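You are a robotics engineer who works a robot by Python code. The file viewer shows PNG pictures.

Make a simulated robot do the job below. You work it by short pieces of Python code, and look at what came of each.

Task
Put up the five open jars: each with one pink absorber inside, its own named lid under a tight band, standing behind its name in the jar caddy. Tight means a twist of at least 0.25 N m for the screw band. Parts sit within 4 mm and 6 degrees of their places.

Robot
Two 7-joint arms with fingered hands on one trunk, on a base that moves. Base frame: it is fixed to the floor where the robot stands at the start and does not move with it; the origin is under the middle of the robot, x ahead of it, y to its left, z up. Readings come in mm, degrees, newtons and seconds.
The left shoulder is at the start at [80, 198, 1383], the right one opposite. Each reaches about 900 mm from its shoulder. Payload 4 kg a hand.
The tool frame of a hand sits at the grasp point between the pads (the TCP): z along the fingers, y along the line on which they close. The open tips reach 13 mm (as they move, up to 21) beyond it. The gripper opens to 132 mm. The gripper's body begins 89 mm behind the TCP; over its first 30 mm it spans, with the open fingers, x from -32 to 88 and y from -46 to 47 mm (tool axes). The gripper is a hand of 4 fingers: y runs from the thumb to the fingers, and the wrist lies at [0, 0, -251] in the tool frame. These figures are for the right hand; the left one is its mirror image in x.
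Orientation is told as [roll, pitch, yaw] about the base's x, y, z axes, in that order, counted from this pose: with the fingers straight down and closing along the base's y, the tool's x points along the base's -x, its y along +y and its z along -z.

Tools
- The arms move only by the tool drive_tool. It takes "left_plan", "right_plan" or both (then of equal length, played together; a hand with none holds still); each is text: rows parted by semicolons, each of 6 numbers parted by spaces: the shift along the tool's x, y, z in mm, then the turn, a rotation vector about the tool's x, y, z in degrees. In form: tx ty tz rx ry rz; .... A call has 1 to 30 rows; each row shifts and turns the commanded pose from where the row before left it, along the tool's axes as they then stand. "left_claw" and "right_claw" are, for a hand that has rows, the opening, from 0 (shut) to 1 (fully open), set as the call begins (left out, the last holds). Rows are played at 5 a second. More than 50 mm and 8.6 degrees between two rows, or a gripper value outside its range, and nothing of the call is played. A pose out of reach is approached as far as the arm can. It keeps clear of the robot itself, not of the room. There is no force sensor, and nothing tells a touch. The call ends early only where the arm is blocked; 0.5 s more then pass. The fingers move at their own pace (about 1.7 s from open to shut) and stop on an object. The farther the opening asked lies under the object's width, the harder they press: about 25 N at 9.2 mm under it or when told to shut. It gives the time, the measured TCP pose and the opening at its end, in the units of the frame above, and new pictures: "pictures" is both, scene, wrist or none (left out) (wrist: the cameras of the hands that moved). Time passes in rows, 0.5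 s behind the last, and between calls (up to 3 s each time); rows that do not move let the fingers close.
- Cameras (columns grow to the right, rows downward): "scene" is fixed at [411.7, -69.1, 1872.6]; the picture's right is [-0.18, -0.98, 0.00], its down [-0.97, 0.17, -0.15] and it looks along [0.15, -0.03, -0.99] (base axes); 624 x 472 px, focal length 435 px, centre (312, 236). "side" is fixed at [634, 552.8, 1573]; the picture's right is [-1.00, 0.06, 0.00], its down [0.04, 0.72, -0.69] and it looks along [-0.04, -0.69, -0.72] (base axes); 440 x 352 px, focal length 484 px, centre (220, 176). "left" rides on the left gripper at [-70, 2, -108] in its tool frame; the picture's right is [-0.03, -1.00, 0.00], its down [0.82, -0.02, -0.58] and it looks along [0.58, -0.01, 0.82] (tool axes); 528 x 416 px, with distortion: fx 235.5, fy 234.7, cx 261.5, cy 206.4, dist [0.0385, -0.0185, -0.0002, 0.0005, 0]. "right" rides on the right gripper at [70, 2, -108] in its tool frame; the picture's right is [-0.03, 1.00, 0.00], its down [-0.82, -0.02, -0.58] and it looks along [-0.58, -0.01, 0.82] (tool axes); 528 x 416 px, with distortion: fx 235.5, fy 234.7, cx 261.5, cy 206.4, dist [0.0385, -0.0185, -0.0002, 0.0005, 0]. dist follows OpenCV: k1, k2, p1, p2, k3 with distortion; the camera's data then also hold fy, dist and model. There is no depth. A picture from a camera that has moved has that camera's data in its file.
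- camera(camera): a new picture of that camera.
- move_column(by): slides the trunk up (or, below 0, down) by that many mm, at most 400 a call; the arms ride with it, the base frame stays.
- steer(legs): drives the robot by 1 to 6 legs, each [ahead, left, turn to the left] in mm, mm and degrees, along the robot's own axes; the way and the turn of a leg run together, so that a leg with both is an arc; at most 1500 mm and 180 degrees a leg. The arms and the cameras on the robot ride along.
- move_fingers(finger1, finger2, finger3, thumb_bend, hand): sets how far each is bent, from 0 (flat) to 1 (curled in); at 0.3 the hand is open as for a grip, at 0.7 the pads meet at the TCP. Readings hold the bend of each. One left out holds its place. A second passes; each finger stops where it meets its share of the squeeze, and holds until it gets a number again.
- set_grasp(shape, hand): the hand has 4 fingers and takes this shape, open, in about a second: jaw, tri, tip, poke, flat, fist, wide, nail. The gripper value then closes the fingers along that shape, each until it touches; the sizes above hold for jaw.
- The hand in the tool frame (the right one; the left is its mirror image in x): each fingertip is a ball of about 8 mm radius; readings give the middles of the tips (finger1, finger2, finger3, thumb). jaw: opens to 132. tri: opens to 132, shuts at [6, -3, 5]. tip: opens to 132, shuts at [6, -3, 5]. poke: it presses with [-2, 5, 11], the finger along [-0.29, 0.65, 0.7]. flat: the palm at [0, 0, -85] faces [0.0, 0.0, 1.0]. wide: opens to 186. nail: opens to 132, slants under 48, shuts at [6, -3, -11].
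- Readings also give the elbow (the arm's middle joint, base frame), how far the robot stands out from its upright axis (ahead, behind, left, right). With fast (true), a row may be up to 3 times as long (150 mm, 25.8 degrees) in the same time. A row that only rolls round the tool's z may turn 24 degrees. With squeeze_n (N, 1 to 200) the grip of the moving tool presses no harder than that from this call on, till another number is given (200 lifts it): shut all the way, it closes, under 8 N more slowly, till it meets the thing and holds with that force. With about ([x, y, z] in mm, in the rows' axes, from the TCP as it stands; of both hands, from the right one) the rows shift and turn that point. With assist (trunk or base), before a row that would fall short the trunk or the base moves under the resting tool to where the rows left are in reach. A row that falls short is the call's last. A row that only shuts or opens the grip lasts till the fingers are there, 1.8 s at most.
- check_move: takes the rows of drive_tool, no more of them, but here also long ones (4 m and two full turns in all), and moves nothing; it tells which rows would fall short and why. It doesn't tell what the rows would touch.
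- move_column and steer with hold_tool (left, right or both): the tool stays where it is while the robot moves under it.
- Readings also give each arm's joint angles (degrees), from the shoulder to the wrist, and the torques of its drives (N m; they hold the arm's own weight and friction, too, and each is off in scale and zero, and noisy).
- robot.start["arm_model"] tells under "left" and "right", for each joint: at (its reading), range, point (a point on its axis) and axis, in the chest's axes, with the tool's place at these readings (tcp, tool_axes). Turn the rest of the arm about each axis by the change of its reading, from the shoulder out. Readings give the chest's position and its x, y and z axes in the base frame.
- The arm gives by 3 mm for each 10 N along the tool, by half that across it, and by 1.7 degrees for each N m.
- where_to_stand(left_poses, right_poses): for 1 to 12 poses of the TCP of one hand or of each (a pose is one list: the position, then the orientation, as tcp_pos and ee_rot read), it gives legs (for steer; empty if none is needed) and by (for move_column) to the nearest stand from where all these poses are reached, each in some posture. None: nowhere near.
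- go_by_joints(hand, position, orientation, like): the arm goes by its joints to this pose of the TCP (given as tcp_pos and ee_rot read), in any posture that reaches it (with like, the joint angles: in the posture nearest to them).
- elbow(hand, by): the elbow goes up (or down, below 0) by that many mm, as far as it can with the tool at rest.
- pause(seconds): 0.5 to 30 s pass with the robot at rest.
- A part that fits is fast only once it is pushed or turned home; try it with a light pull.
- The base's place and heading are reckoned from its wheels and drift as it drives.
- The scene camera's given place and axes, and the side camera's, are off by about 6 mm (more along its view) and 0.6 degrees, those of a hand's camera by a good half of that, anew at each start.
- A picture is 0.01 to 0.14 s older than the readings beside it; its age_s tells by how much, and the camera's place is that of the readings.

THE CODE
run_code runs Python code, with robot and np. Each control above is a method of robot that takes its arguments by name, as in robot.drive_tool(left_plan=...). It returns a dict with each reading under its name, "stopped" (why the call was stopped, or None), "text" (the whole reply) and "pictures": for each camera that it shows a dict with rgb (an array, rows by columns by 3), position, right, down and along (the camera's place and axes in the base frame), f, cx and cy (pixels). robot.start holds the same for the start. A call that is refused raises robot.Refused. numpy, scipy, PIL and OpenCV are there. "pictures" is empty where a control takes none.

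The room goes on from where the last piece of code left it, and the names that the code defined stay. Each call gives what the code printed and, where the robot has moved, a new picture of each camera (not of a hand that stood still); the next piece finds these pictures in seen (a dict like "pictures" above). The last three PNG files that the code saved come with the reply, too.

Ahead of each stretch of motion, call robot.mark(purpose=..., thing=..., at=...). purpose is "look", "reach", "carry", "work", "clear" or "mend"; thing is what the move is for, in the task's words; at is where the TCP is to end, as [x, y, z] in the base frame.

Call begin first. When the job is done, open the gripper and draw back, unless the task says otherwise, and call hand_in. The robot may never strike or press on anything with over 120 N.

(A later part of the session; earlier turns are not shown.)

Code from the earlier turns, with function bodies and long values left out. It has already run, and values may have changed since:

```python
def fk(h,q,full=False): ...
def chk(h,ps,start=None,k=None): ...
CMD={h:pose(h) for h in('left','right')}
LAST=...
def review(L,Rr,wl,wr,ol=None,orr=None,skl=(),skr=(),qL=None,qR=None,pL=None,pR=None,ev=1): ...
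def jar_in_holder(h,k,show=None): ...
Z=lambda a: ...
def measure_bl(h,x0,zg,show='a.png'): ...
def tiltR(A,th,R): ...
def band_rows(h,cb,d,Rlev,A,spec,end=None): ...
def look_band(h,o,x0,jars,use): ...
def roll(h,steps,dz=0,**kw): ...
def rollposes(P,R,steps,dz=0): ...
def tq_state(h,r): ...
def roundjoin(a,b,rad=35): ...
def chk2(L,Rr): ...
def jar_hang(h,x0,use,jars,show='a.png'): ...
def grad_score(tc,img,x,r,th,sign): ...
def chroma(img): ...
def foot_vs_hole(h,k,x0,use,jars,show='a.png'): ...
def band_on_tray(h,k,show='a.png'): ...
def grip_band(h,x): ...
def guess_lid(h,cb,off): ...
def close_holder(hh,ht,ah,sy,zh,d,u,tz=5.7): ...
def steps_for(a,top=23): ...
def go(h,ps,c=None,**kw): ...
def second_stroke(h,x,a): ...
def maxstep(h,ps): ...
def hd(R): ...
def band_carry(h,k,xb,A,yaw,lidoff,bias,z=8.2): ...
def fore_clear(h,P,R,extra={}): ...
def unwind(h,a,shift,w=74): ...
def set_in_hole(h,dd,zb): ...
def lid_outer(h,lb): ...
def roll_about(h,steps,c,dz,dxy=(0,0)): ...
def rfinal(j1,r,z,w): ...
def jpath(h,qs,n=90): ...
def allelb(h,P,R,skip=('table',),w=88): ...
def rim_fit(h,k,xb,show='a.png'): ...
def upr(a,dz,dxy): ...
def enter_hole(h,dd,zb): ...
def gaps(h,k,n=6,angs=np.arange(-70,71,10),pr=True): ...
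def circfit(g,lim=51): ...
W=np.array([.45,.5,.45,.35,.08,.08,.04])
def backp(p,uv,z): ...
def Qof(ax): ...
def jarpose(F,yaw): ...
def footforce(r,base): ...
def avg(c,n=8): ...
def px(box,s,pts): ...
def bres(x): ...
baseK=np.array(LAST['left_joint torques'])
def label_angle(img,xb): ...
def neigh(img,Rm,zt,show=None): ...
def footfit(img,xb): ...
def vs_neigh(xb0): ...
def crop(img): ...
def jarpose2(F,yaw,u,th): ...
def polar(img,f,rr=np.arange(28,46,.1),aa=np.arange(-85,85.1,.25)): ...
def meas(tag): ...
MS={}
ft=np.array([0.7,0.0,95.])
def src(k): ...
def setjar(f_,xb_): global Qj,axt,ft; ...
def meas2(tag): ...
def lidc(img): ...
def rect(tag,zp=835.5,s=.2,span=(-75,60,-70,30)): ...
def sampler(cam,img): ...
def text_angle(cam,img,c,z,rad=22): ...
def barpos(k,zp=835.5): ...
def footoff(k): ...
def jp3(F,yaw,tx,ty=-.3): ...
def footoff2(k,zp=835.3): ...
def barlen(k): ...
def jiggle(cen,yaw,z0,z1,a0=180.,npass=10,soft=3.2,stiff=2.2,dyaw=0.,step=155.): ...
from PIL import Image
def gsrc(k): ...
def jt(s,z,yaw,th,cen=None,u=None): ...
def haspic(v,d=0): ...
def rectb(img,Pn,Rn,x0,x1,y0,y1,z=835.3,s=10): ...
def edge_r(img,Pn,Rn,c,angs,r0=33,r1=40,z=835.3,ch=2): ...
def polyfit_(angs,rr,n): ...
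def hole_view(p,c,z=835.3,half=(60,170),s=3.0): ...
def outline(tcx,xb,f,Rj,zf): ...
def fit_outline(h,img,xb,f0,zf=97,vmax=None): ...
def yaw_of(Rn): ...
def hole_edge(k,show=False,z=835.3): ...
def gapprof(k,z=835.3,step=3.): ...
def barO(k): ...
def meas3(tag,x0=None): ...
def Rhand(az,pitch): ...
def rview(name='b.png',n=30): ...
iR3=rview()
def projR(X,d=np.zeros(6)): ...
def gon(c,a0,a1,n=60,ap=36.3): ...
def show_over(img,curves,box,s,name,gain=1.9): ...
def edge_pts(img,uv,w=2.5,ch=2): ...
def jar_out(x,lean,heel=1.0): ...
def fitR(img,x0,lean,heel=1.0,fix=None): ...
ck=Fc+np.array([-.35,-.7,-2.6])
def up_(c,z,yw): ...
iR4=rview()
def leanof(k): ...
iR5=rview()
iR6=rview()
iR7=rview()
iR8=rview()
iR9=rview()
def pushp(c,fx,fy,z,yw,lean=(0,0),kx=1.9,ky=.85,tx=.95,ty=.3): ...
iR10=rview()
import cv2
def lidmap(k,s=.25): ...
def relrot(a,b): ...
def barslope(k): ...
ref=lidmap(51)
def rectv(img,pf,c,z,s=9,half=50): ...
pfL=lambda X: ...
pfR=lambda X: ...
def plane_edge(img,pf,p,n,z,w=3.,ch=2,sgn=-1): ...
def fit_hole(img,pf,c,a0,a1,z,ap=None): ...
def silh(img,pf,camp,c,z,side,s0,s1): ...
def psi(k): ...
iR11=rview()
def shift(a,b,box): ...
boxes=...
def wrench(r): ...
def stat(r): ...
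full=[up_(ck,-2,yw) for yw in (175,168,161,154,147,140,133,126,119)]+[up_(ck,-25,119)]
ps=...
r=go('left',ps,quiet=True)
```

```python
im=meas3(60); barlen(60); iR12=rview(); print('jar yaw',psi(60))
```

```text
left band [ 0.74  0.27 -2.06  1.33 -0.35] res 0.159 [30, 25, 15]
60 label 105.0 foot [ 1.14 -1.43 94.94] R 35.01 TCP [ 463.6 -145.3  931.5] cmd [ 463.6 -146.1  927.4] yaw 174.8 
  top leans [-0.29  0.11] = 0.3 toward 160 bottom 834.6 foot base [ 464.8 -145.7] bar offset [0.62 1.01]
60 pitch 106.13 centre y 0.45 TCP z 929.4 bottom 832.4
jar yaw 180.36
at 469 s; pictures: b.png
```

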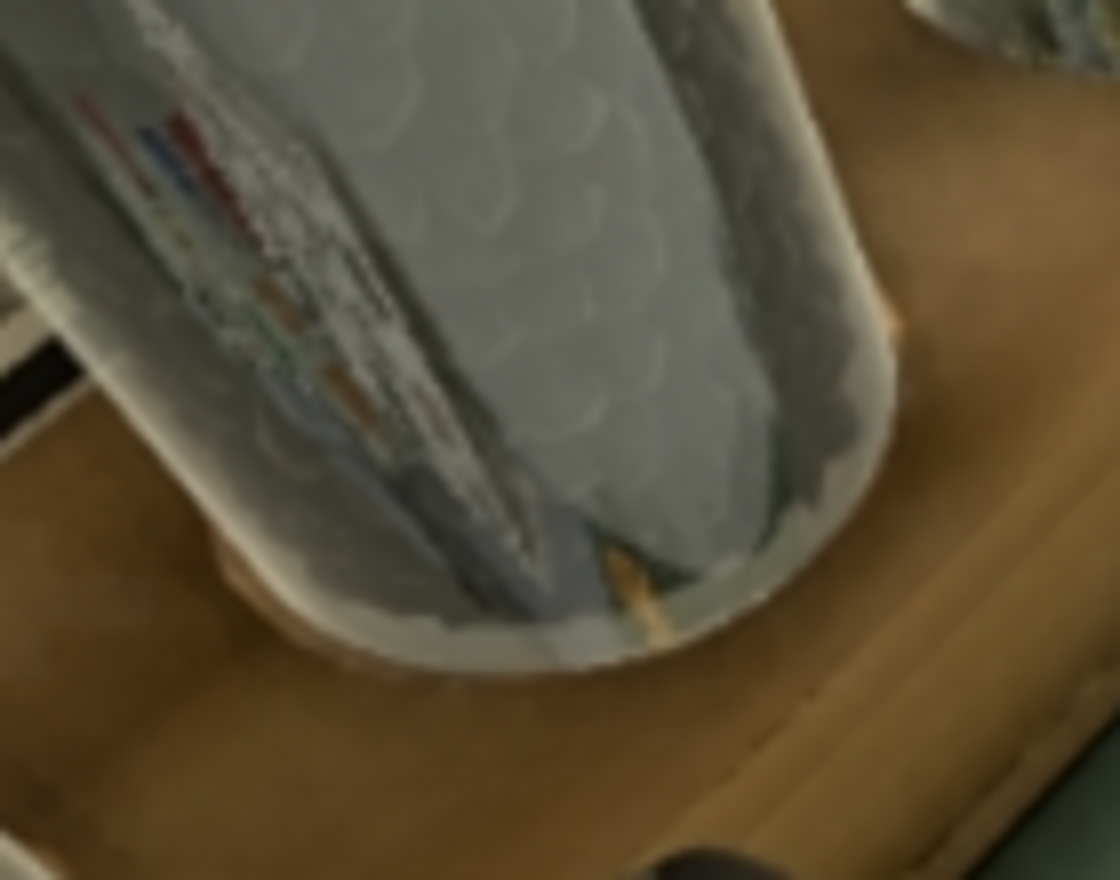

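```python
ck2=ck+np.array([-1.2,-.7,0])
ps=[up_(ck+(ck2-ck)*a,z,yw) for a,z,yw in ((.5,-1.8,172.6),(1,-1.4,171.1),(1,-1.4,169.6),(1,-1.6,168.1))]
r=go('left',ps,quiet=True); w,ez,t7=stat(r)
```

```text
t 470.3 F [-0.2  0.4 10.1] Mz 0.23 z 931.3 ez 2.7 twist -0.22 yaw 168.6
at 470 s; pictures: scene, left, side
```

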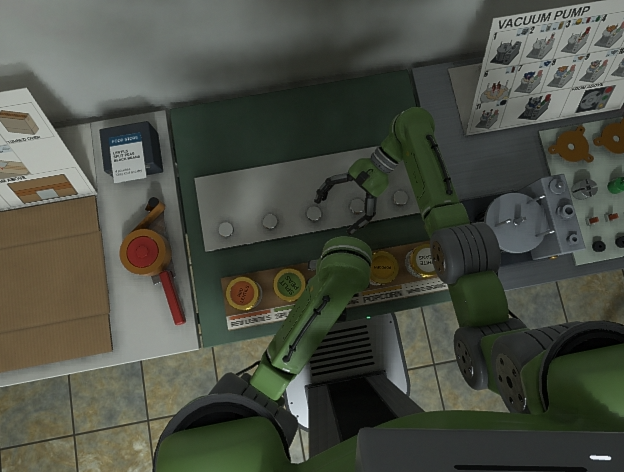

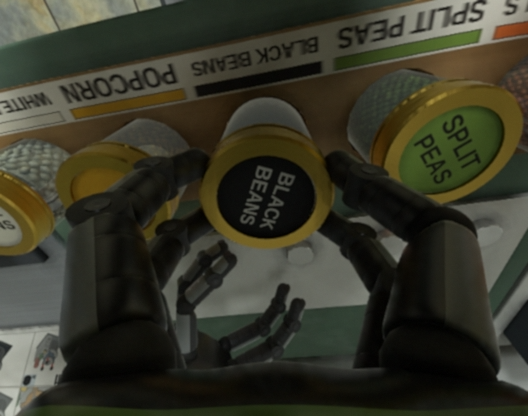

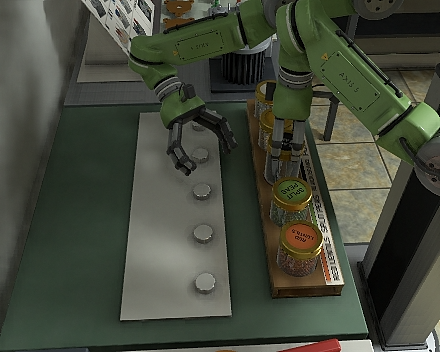

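```python
im=meas3(61); barlen(61); iR13=rview(); print('jar yaw',psi(61))
```

```text
left band [ 0.42  0.26 -2.5   1.31 -0.54] res 0.161 [29, 26, 15]
61 label 105.0 foot [ 1.47 -1.2  94.5 ] R 34.97 TCP [ 461.5 -145.9  930.9] cmd [ 462.5 -146.6  928.6] yaw 168.4 
  top leans [-0.8   0.06] = 0.8 toward 176 bottom 834.4 foot base [ 463.2 -146.3] bar offset [-0.71 -0.6 ]
61 pitch 105.45 centre y -0.83 TCP z 930.0 bottom 833.5
jar yaw 173.37
at 470 s; pictures: b.png
```

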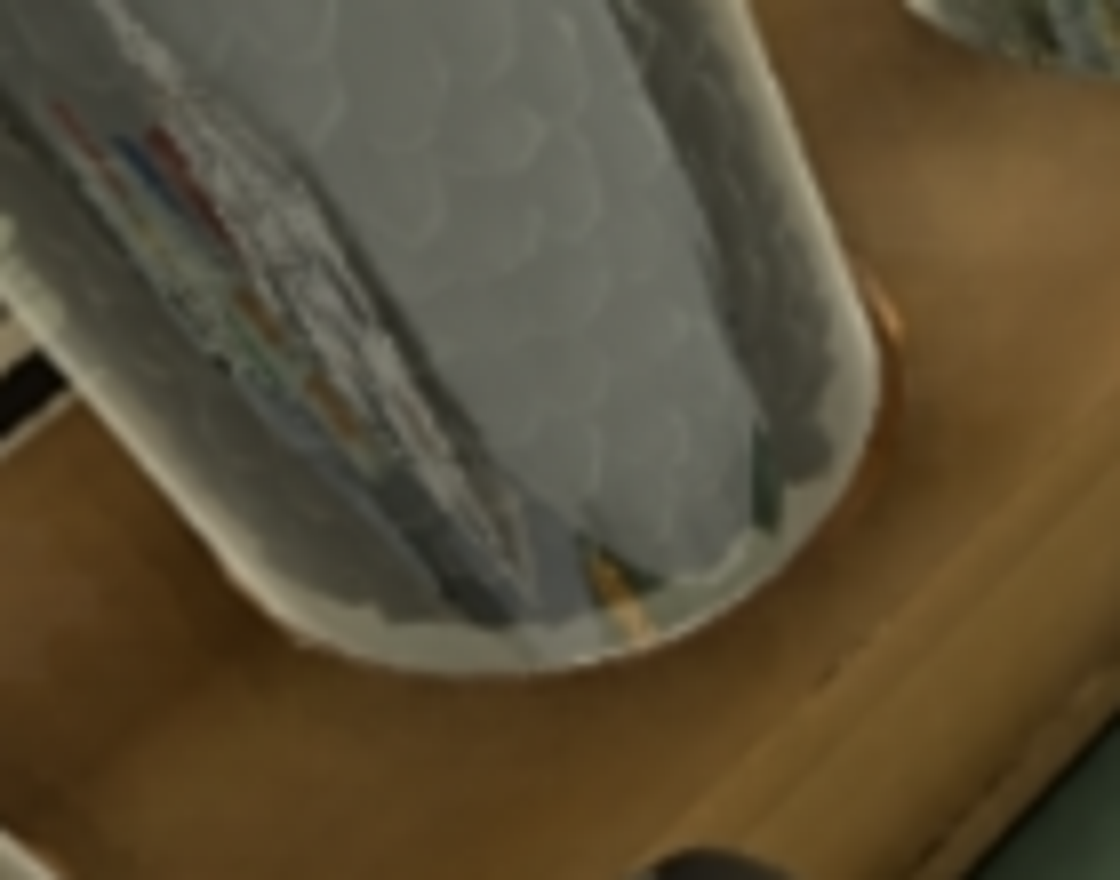

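```python
ck3=ck2+np.array([0,1.0,0])
ps=[up_(ck2+(ck3-ck2)*a,z,yw) for a,z,yw in ((.7,-1.5,167.0),(1.1,-1.5,165.9),(1,-1.6,164.9),(1,-1.7,164.0))]
r=go('left',ps,quiet=True); w,ez,t7=stat(r)
```

```text
t 471.3 F [-0.9  0.7  7. ] Mz 0.09 z 930.2 ez 1.7 twist -0.08 yaw 164.1
at 471 s; pictures: scene, left, side
```

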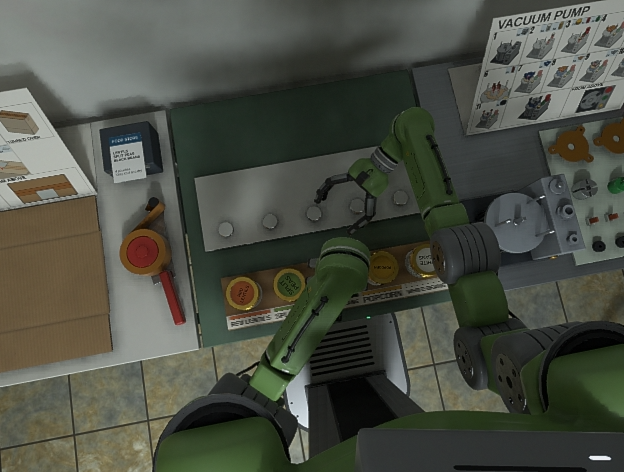

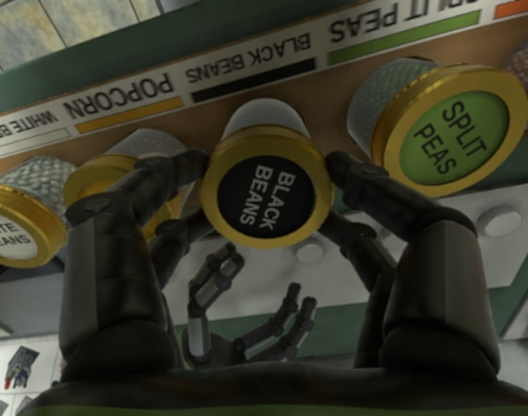

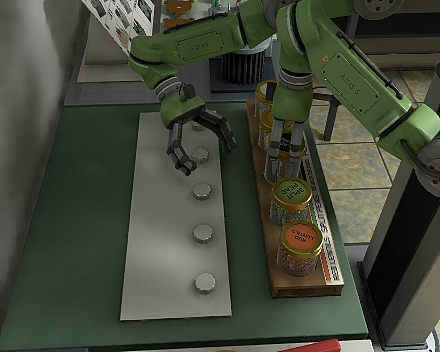

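```python
im=meas3(62); barlen(62); iR14=rview(); print('jar yaw',psi(62))
```

```text
left band [ 0.41  0.27 -2.3   0.89 -0.06] res 0.162 [30, 25, 13]
62 label 105.0 foot [ 2.11 -0.85 94.7 ] R 35.01 TCP [ 462.2 -145.5  930.2] cmd [ 462.5 -145.6  928.5] yaw 163.9 
  top leans [-1.25  0.83] = 1.5 toward 146 bottom 833.5 foot base [ 464.6 -147.2] bar offset [-0.31 -0.39]
62 pitch 105.48 centre y -0.63 TCP z 929.3 bottom 832.6
jar yaw 168.76
at 471 s; pictures: b.png
```

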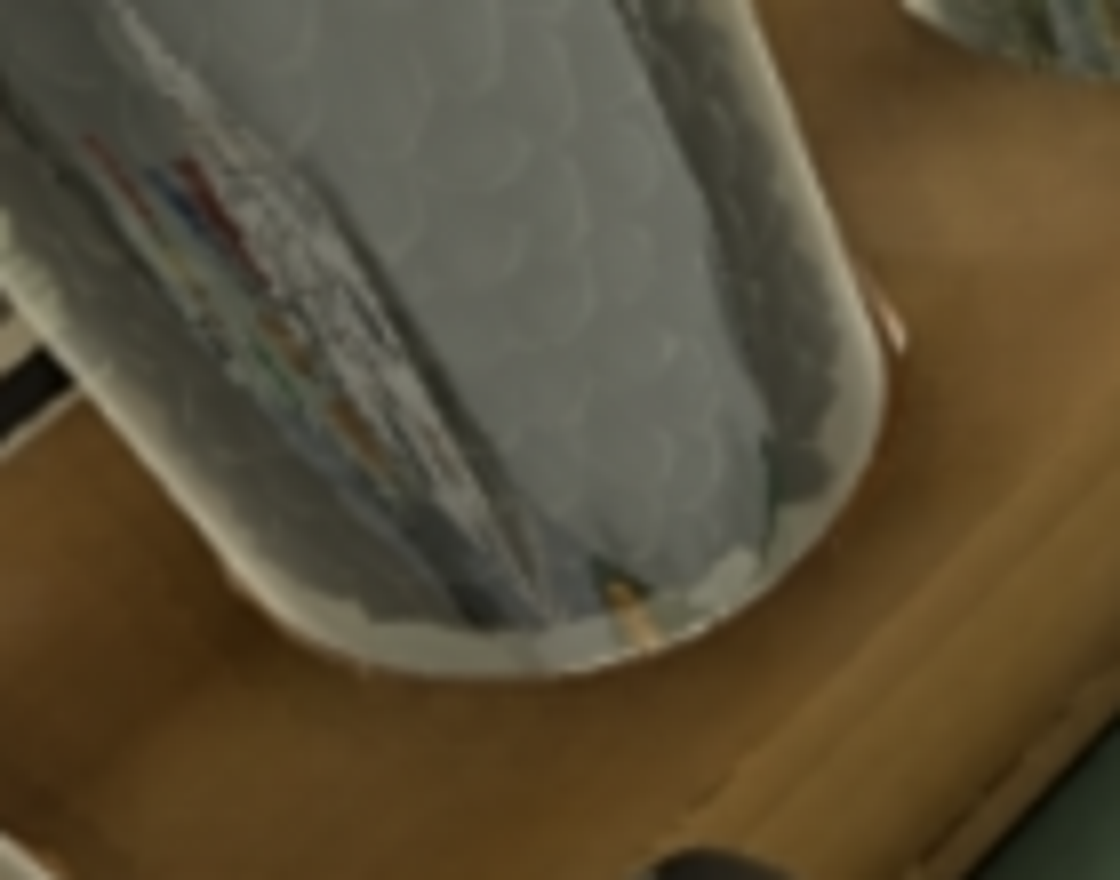

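```python
ps=[up_(ck3,z,164.0) for z in (2,9,21,35,47,54,56)]
robot.mark(purpose="look",thing="inside of the hole under the black beans jar",at=ps[-1][0].round().tolist())
r=go('left',ps,quiet=True); w,ez,t7=stat(r)
```

```text
t 472.8 F [ 1.1 -1.1 -0.5] Mz 0.04 z 977.0 ez -9.2 twist -0.03 yaw 164.0
at 473 s; pictures: scene, left, side
```

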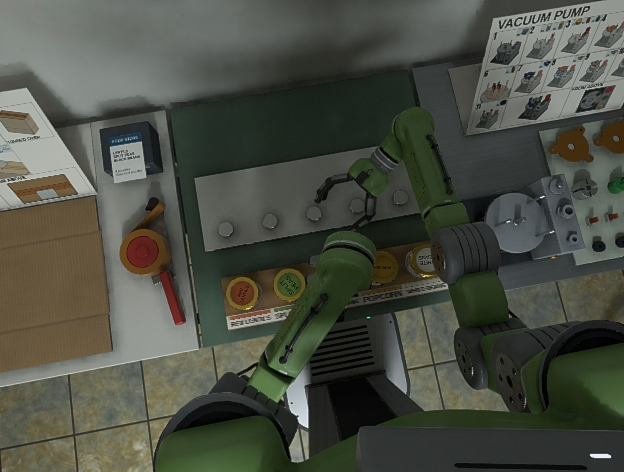

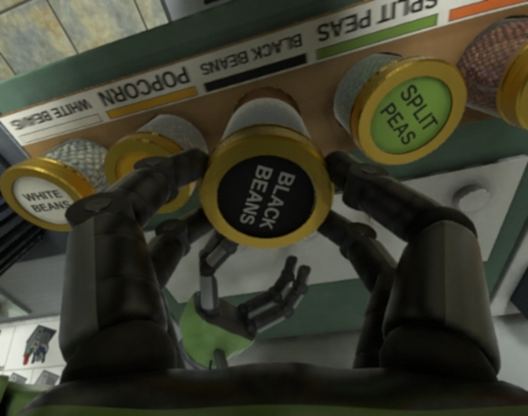

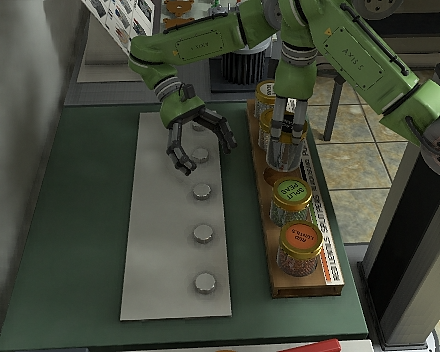

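```python
iRh=avg('right',40); Image.fromarray(np.clip(iRh*2.3,0,255).astype(np.uint8)).crop((30,0,230,150)).resize((1400,1050),Image.BICUBIC).save('a.png')
iSh=avg('side',24); Image.fromarray(np.clip(iSh[100:220,240:330]*2,0,255).astype(np.uint8)).resize((810,1080),Image.LANCZOS).save('c.png')
iLh=avg('left',30); Image.fromarray(np.clip(iLh*2.2,0,255).astype(np.uint8)).crop((165,50,365,200)).resize((1400,1050),Image.BICUBIC).save('b.png')
```

```text
at 473 s; pictures: a.png, c.png, b.png
```

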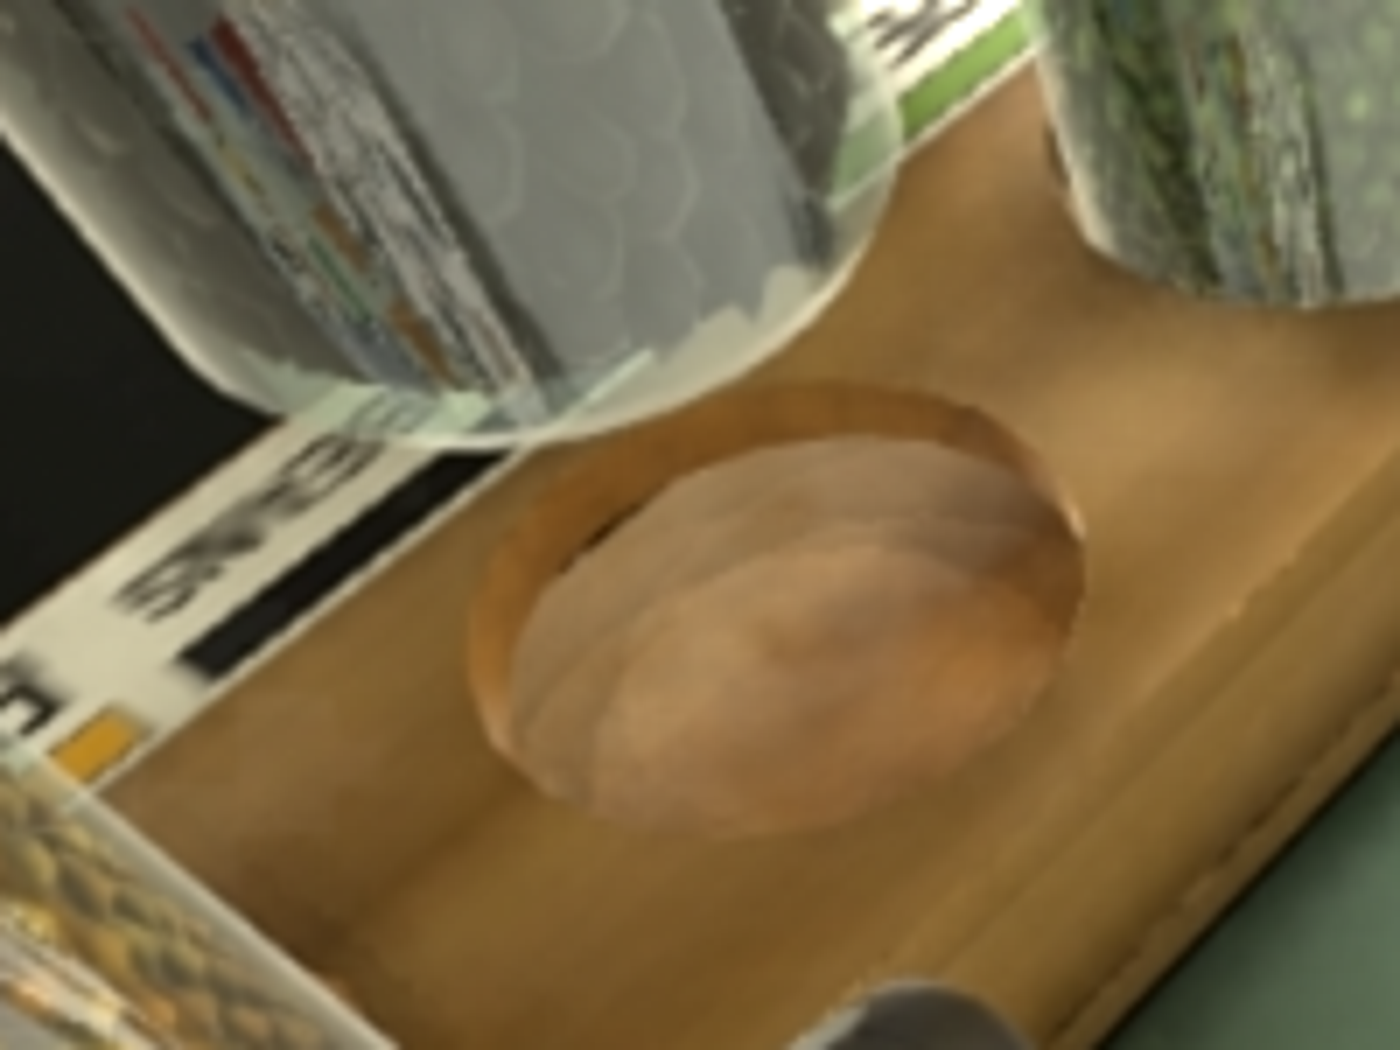

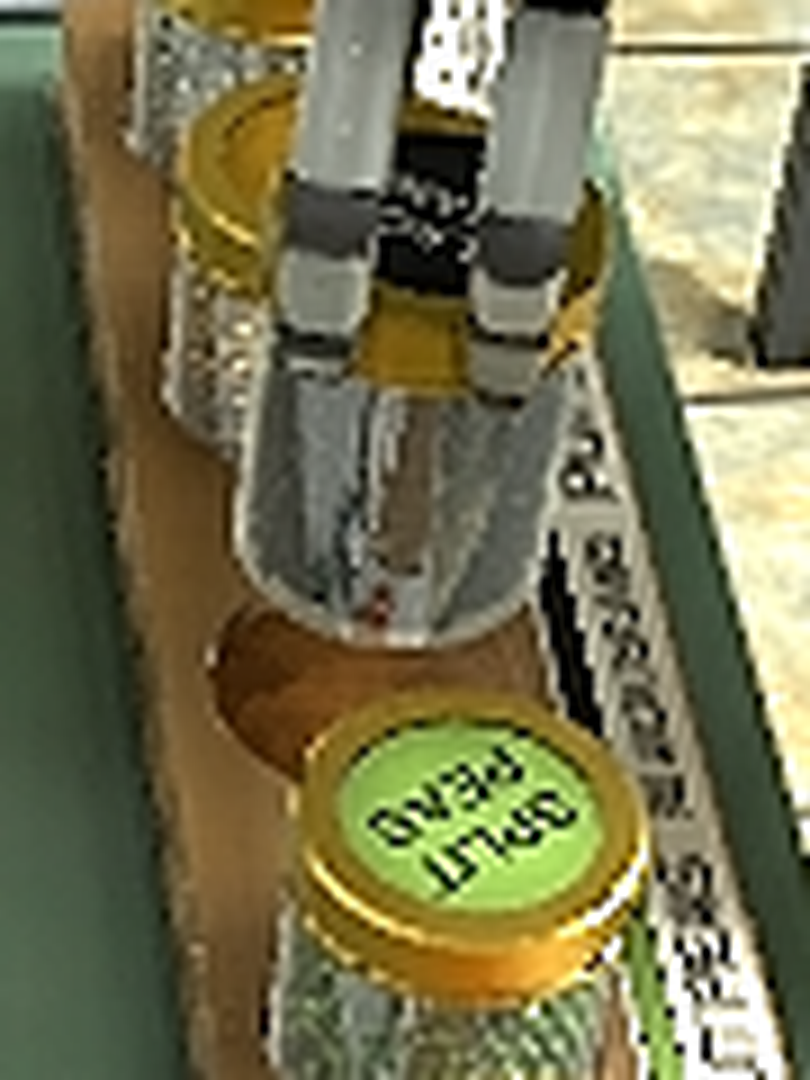

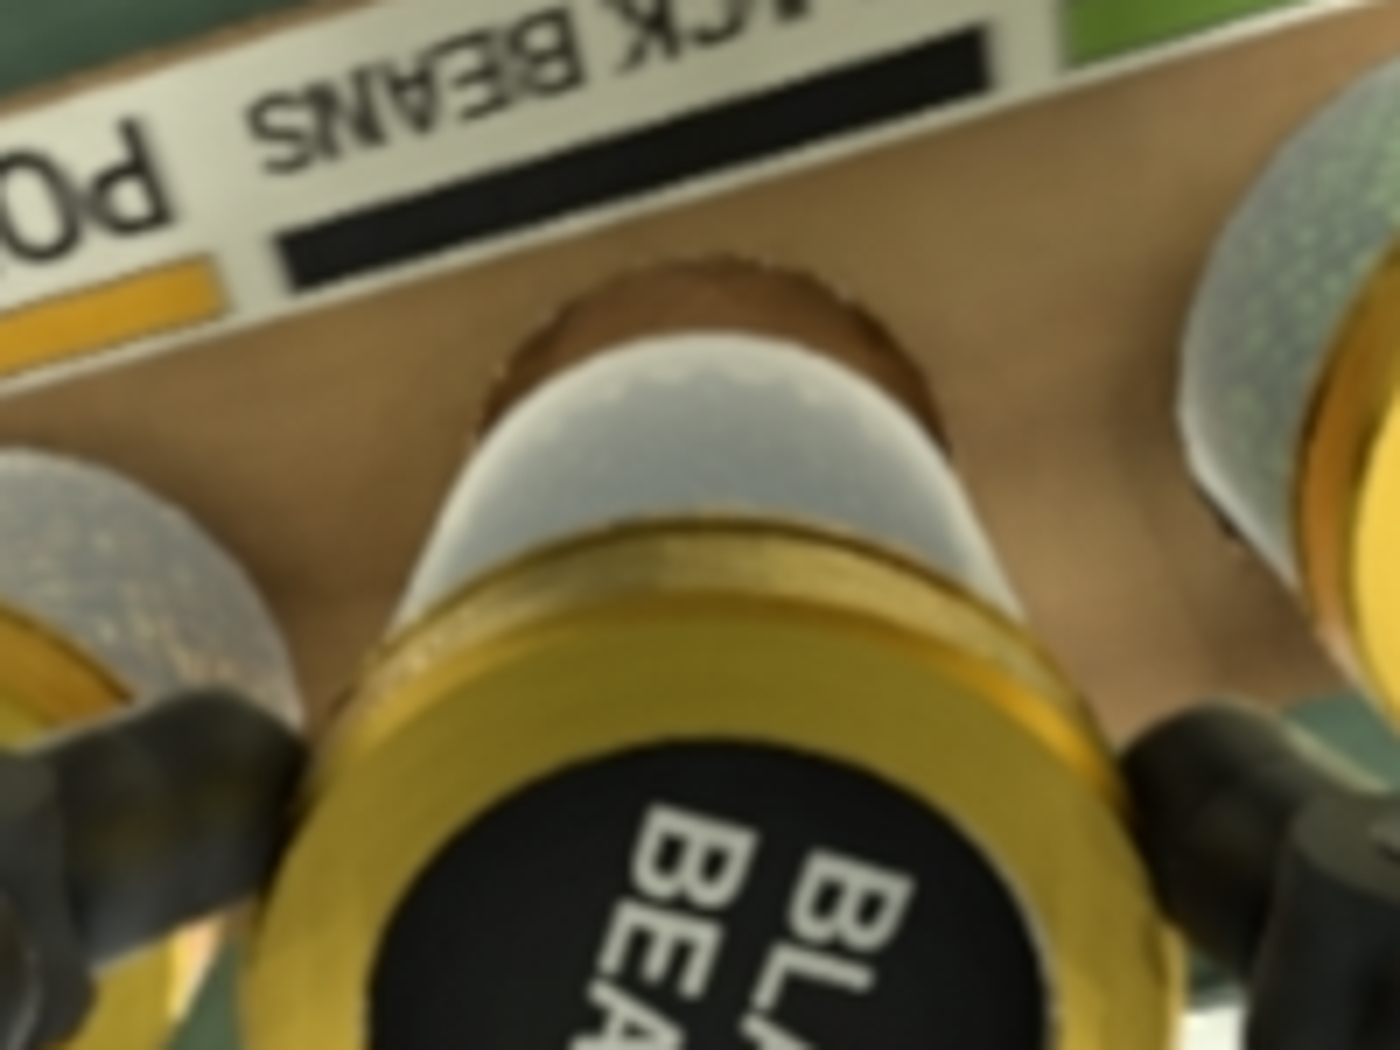

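```python
print(LAST['text'][:1800]); print(CMD['left'][0])
im=meas3(63); barlen(63)
for j in robot.start['arm_model']['left']['joints'] if 'joints' in robot.start['arm_model']['left'] else []: print(j.get('range'))
```

```text
clock: 472.8
left_tcp_pos: [463.0, -145.8, 977.0]
left_ee_rot: [1.1, 0.3, 164.0]
left_grip_width: 57.1
left_shape: jaw
left_bend: [0.52, 0.53, 0.53, 0.52]
left_fingertips: [[-18.6, 37.6, 4.8], [17.8, 36.9, 5.0], [18.0, -36.3, 5.6], [-17.9, -36.4, 4.8]]
left_joint angles: [-43.7, -61.7, 95.0, 85.1, 73.5, -162.3, 10.9]
left_joint torques: [0.24, 4.09, 10.35, 7.2, 0.11, -0.31, -0.28]
left_elbow: [254.0, 58.2, 1115.9]
left hand out of reach, approached as far as the arm can: row 6 (row 6: joint 3, 6 at its end (1 is at the shoulder); short by 7.0 mm and 0.0 degrees)
right_tcp_pos: [611.5, -183.8, 865.9]
right_ee_rot: [0.0, 57.2, -55.1]
right_grip_width: 87.9
right_shape: jaw
right_bend: [0.43, 0.43, 0.44, 0.43]
right_fingertips: [[17.6, 52.7, 5.2], [-17.8, 52.0, 4.7], [-17.6, -51.4, 5.4], [18.7, -51.9, 6.1]]
right_joint angles: [-0.1, 2.4, 67.2, 4.4, 99.4, -138.6, 18.8]
right_joint torques: [-0.14, 8.21, 10.19, 6.94, 0.58, 0.3, 0.05]
right_elbow: [448.2, -353.7, 1122.9]
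left joints allow a turn about the tool's z of: [180.0, -160.0]
trunk travel left (down, up): [-723.0, 117.0]
robot x, y, heading: [197.1, -157.7, -0.1]
stands out: [604.0, 275.0, 384.0, 275.0]
chest position: [194.1, -157.9, 1315.2]
chest axes: [[1.0, -0.0024, -0.0017], [0.0024, 1.0, 0.0001], [0.0017, -0.0001, 1.0]]
[ 462.52930847 -145.56936922  986.18489649]
left band [ 0.74  0.39 -1.48  0.44  0.17] res 0.182 [30, 26, 14]
63 label 105.5 foot [ 1.85 -1.13 95.52] R 35.03 TCP [ 462.2 -144.9  977.1] cmd [ 462.5 -145.6  986.2] yaw 163.9 
  top leans [-0.78  0.39] = 0.9 toward 153 bottom 879.6 foot base [ 464.1 -146.1] bar offset [-0.28 -0.43]
63 pitch 104.94 centre y -0.4 TCP z 977.3 bottom 879.7
at 473 s; pictures: none, as the robot has not moved
```

```python
CMD['left']=(np.r_[CMD['left'][0][:2],977.2],CMD['left'][1])
setjar(MS[63][1],MS[63][0]); P_,R_=CMD['left']; Fc=P_+R_@ft; print(Fc)
u160=np.array([np.cos(np.radians(160)),np.sin(np.radians(160))]); U160=np.r_[u160,0]
cm=Fc+np.array([.55,.35,0])
ps=[jarpose2(Fc+(cm-Fc)*a+[0,0,-dz],164.,U160,t) for a,dz,t in ((.2,3,1.2),(.5,11,2.2),(.8,21,3.3),(1,30,4.3),(1,35.5,4.9),(1,37.5,5))]
full=ps+[jarpose2(cm+[0,0,-48],164.,U160,5.)]
ok=chk('left',full); review(full,None,64,88,skl=('table',),ev=2)
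if 'every row' in ok:
    robot.mark(purpose="carry",thing="black beans jar, rear edge first into its hole in the jar caddy",at=[463,-147,905])
    r=go('left',ps); w,ez,t7=stat(r)
```

```text
[ 464.37257092 -146.13665195  882.19484555]
left 7 1 every row is in reach
0 L [462, -145, 974] [-44, -61, 94, 86, 73, -162, 10] ('cG', 57) | R [615, -185, 866] [0, 3, 66, 4, 99, -139, 19] ('tray', 32) | LR 104
2 L [459, -143, 956] [-45, -57, 83, 93, 69, -158, 8] ('cG', 39) | R [615, -185, 866] [0, 3, 66, 4, 99, -139, 19] ('tray', 32) | LR 108
4 L [457, -142, 941] [-46, -54, 75, 99, 65, -155, 5] ('cG', 26) | R [615, -185, 866] [0, 3, 66, 4, 99, -139, 19] ('tray', 32) | LR 103
6 L [457, -142, 929] [-46, -52, 70, 101, 63, -152, 3] ('cG', 18) | R [615, -185, 866] [0, 3, 66, 4, 99, -139, 19] ('tray', 32) | LR 97
t 474.4 stopped None chest [194.6, -159.9, 1308.9]
  left [458.6, -141.2, 939.5] [1.5, 4.6, 164.1] err [2.1, 1.2, 0.2] [-0.31, -0.19, 0.07] w 57.1 
    q [-45.3, -53.9, 73.7, 100.8, 66.0, -156.1, 6.0] tq [0.08, 3.65, 9.11, 7.43, -0.04, -0.17, -0.29] 
    tips [[-18.6, 37.6, 4.8], [17.8, 36.9, 5.0], [18.0, -36.3, 5.6], [-17.9, -36.4, 4.8]]
   t 474.4 F [-0.9  0.3  3. ] Mz 0.04 z 939.5 ez 0.2 twist -0.04 yaw 164.1
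at 474 s; pictures: scene, left, side
```

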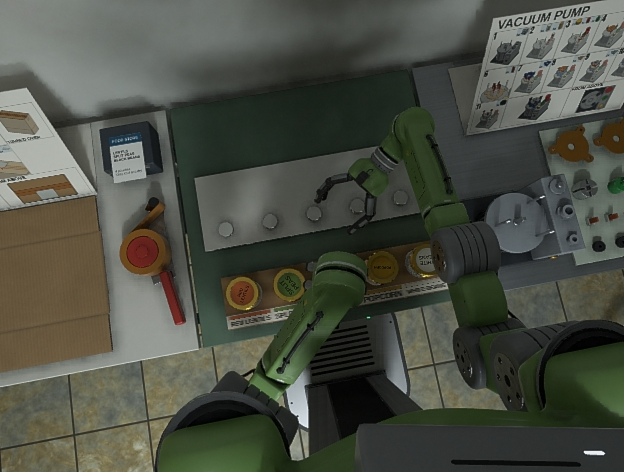

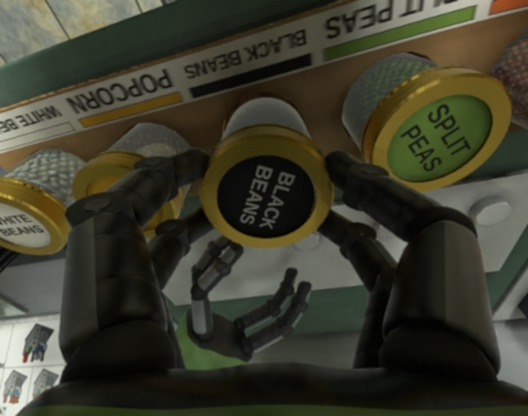

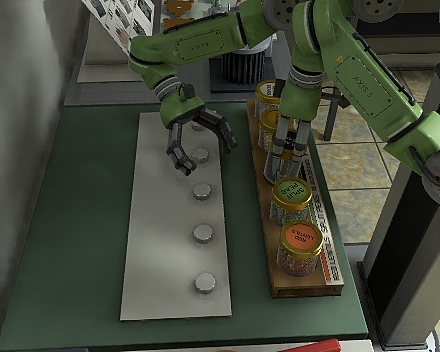

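```python
im=meas3(64); barlen(64); iR15=rview(); print('jar yaw',psi(64))
```

```text
left band [ 0.71  0.39 -1.51  0.46 -0.1 ] res 0.174 [30, 26, 12]
64 label 105.5 foot [ 1.68 -1.11 95.49] R 35.03 TCP [ 458.1 -141.1  939.2] cmd [ 456.5 -142.4  939.3] yaw 163.9 
  top leans [-4.84  2.07] = 5.3 toward 157 bottom 842.2 foot base [ 466.8 -145.1] bar offset [1.48 1.98]
64 pitch 105.39 centre y 1.78 TCP z 938.5 bottom 841.0
jar yaw 168.36
at 474 s; pictures: b.png
```

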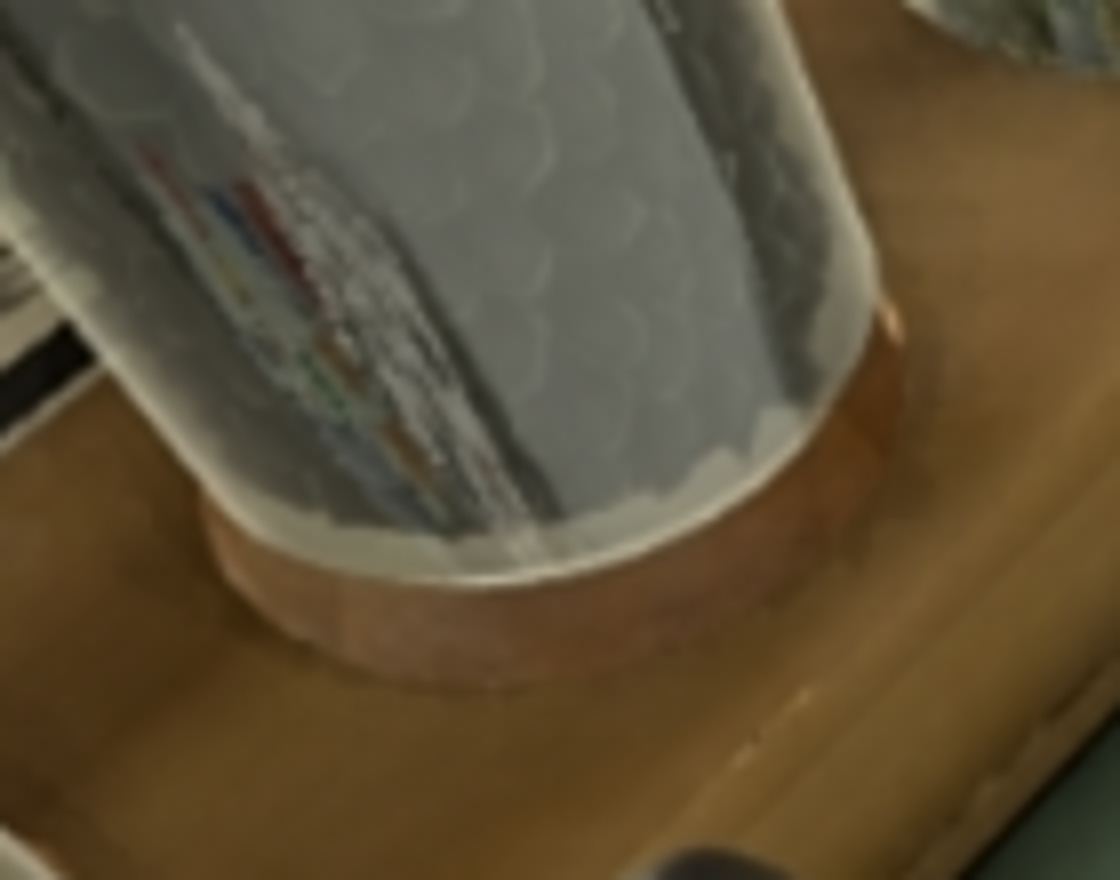

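```python
P_,R_=CMD['left']; Fc=P_+R_@ft; cn=Fc+np.array([-1.1,-2.3,0]); print(cn)
ps=[jarpose2(Fc+(cn-Fc)*a+[0,0,-dz],164.,U160,5.) for a,dz in ((.7,1.2),(1,2.8),(1,4.0))]
r=go('left',ps,quiet=True); w,ez,t7=stat(r)
```

```text
[ 463.82257092 -148.08665195  844.69484555]
   t 475.2 F [ 0.1 -0.3  0.9] Mz -0.01 z 935.3 ez 0.0 twist 0.01 yaw 164.0
at 475 s; pictures: scene, left, side
```

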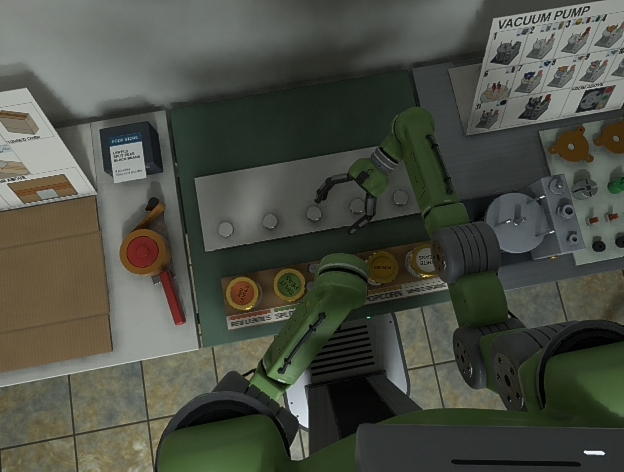

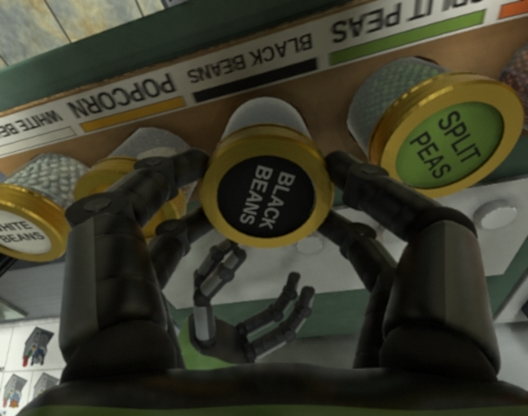

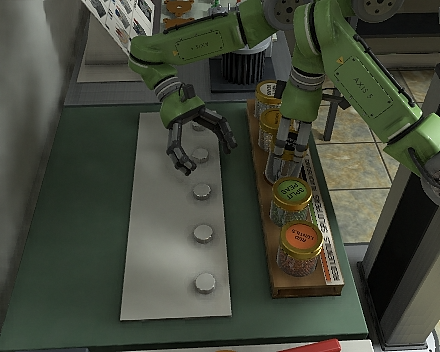

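```python
im=meas3(65); barlen(65); iR16=rview()
```

```text
left band [ 0.74  0.41 -1.48  0.65 -0.38] res 0.17 [30, 25, 12]
65 label 105.5 foot [ 1.37 -1.11 95.52] R 35.04 TCP [ 454.1 -144.   933.8] cmd [ 455.4 -144.7  935.3] yaw 163.9 
  top leans [-4.58  1.83] = 4.9 toward 158 bottom 836.7 foot base [ 462.3 -147.6] bar offset [-1.53 -0.94]
65 pitch 105.36 centre y -1.14 TCP z 933.1 bottom 835.5
at 475 s; pictures: b.png
```

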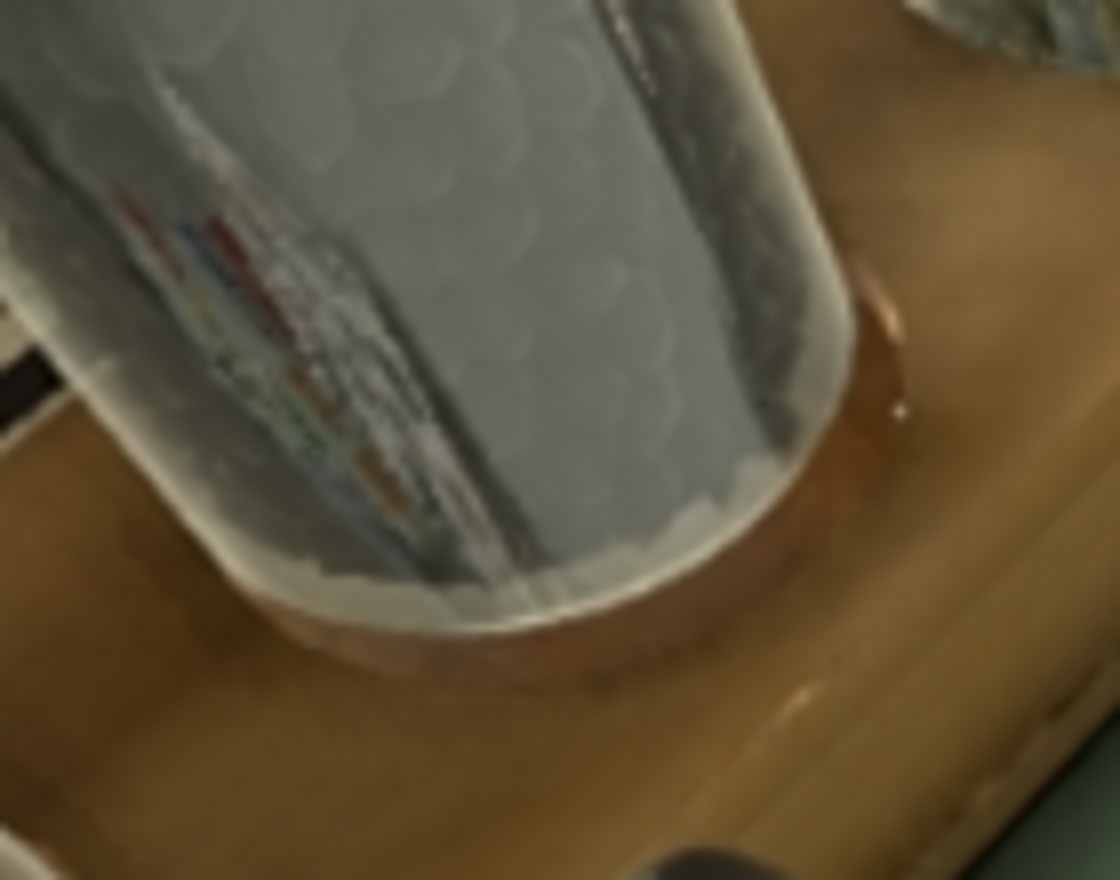

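```python
P_,R_=CMD['left']; Fc=P_+R_@ft; co=Fc+np.array([1.5,1.0,0]); print(co)
ps=[jarpose2(Fc+(co-Fc)*a+[0,0,-dz],164.,U160,5.) for a,dz in ((.8,0),(1,.6),(1,2.2),(1,3.8))]
r=go('left',ps,quiet=True); w,ez,t7=stat(r)
```

```text
[ 465.32257092 -147.08665195  840.69484555]
   t 476.2 F [-1.5  0.7  3. ] Mz 0.05 z 930.2 ez -1.3 twist -0.05 yaw 164.0
at 476 s; pictures: scene, side
```

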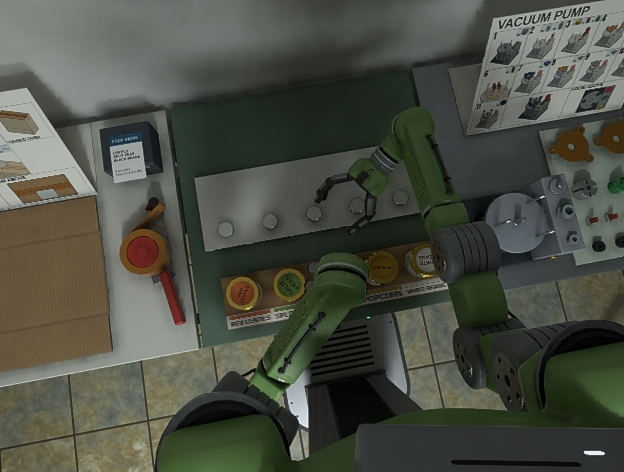

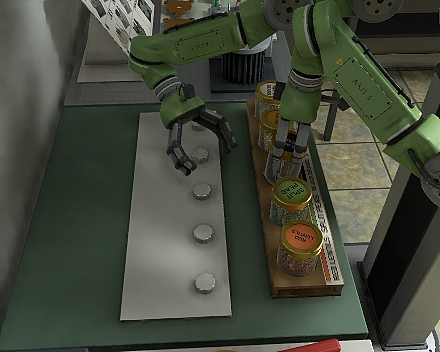

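```python
im=meas3(66); barlen(66); iR17=rview()
```

```text
left band [ 0.79  0.41 -1.39  0.62 -0.19] res 0.163 [30, 26, 14]
66 label 105.5 foot [ 1.38 -1.12 95.61] R 35.08 TCP [ 455.8 -143.3  930.9] cmd [ 456.9 -143.7  931.5] yaw 163.9 
  top leans [-4.47  1.83] = 4.8 toward 158 bottom 833.6 foot base [ 464.  -146.9] bar offset [-0.17 -0.57]
66 pitch 105.13 centre y -0.64 TCP z 930.6 bottom 833.0
at 476 s; pictures: b.png
```

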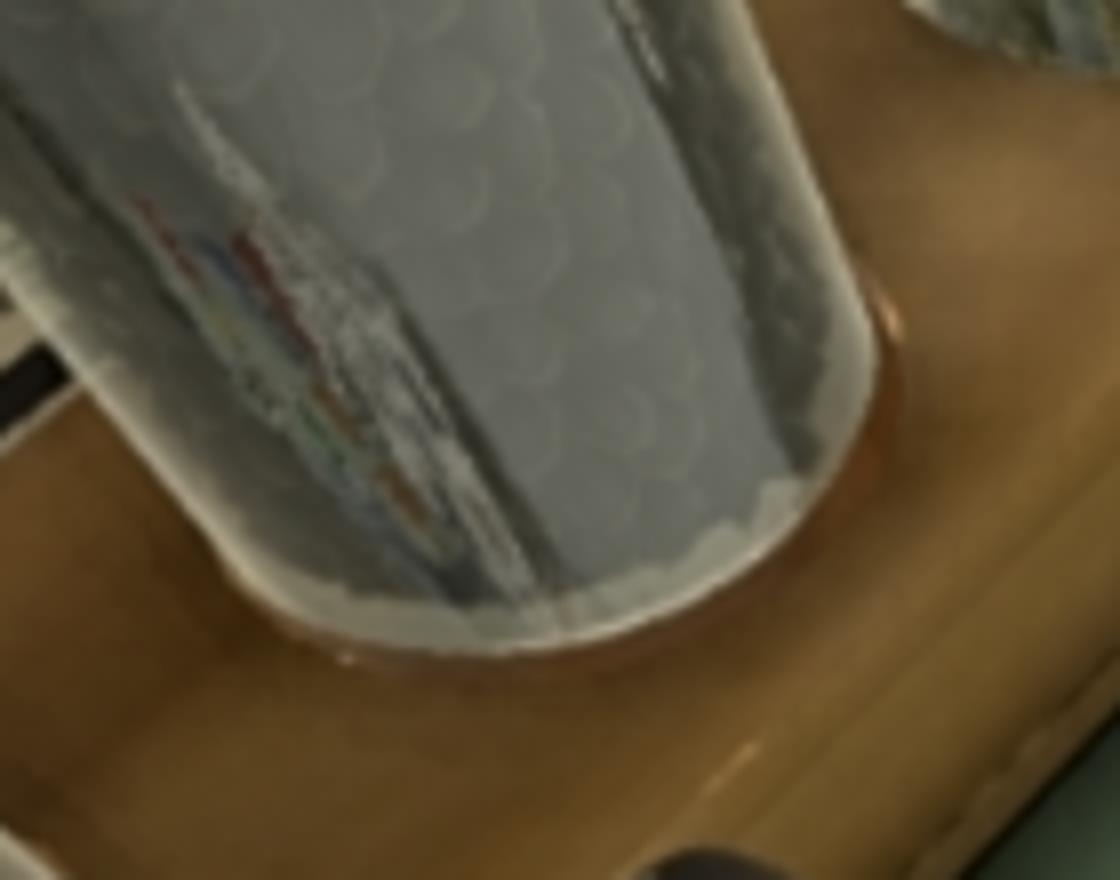

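```python
P_,R_=CMD['left']; cp=P_+R_@ft+np.array([.1,.6,0]); print(cp)
seq=[(0,-1.0,5),(0,-1.6,5),(1.2,-1.6,5),(2.5,-1.6,5),(3.4,-1.6,5)]
ps=[pushp(cp,*(f*u160),z,164.,l*u160,tx=.8) for f,z,l in seq]
robot.mark(purpose="work",thing="black beans jar, leaned on the rear wall of its hole in the jar caddy",at=ps[-1][0].round().tolist())
r=go('left',ps,quiet=True); w,ez,t7=stat(r)
```

```text
[ 465.42257092 -146.48665195  836.89484555]
   t 477.5 F [ 4.4 -2.1  0.6] Mz -0.13 z 930.6 ez 0.4 twist 0.13 yaw 164.0
at 477 s; pictures: scene, side
```

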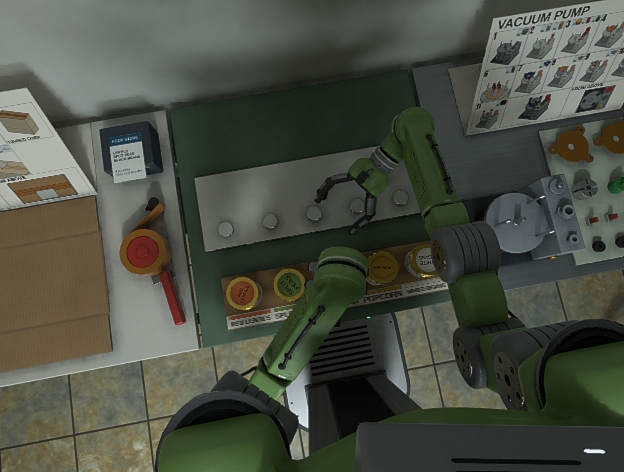

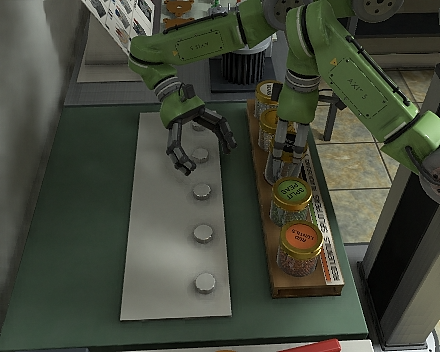

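```python
im=meas3(67); barlen(67); iR18=rview(); print('reach',barO(67)@u160)
```

```text
left band [ 0.33  0.35 -2.17  1.07  1.01] res 0.181 [29, 25, 9]
67 label 105.5 foot [ 4.31 -1.18 94.83] R 34.94 TCP [ 455.3 -143.8  930.2] cmd [ 455.2 -142.5  930.2] yaw 163.9 
  top leans [-4.27  2.27] = 4.8 toward 152 bottom 833.6 foot base [ 462.6 -148. ] bar offset [-1.09 -0.82]
67 pitch 105.72 centre y -1.18 TCP z 928.8 bottom 832.0
reach 0.7423328105288912
at 477 s; pictures: b.png
```

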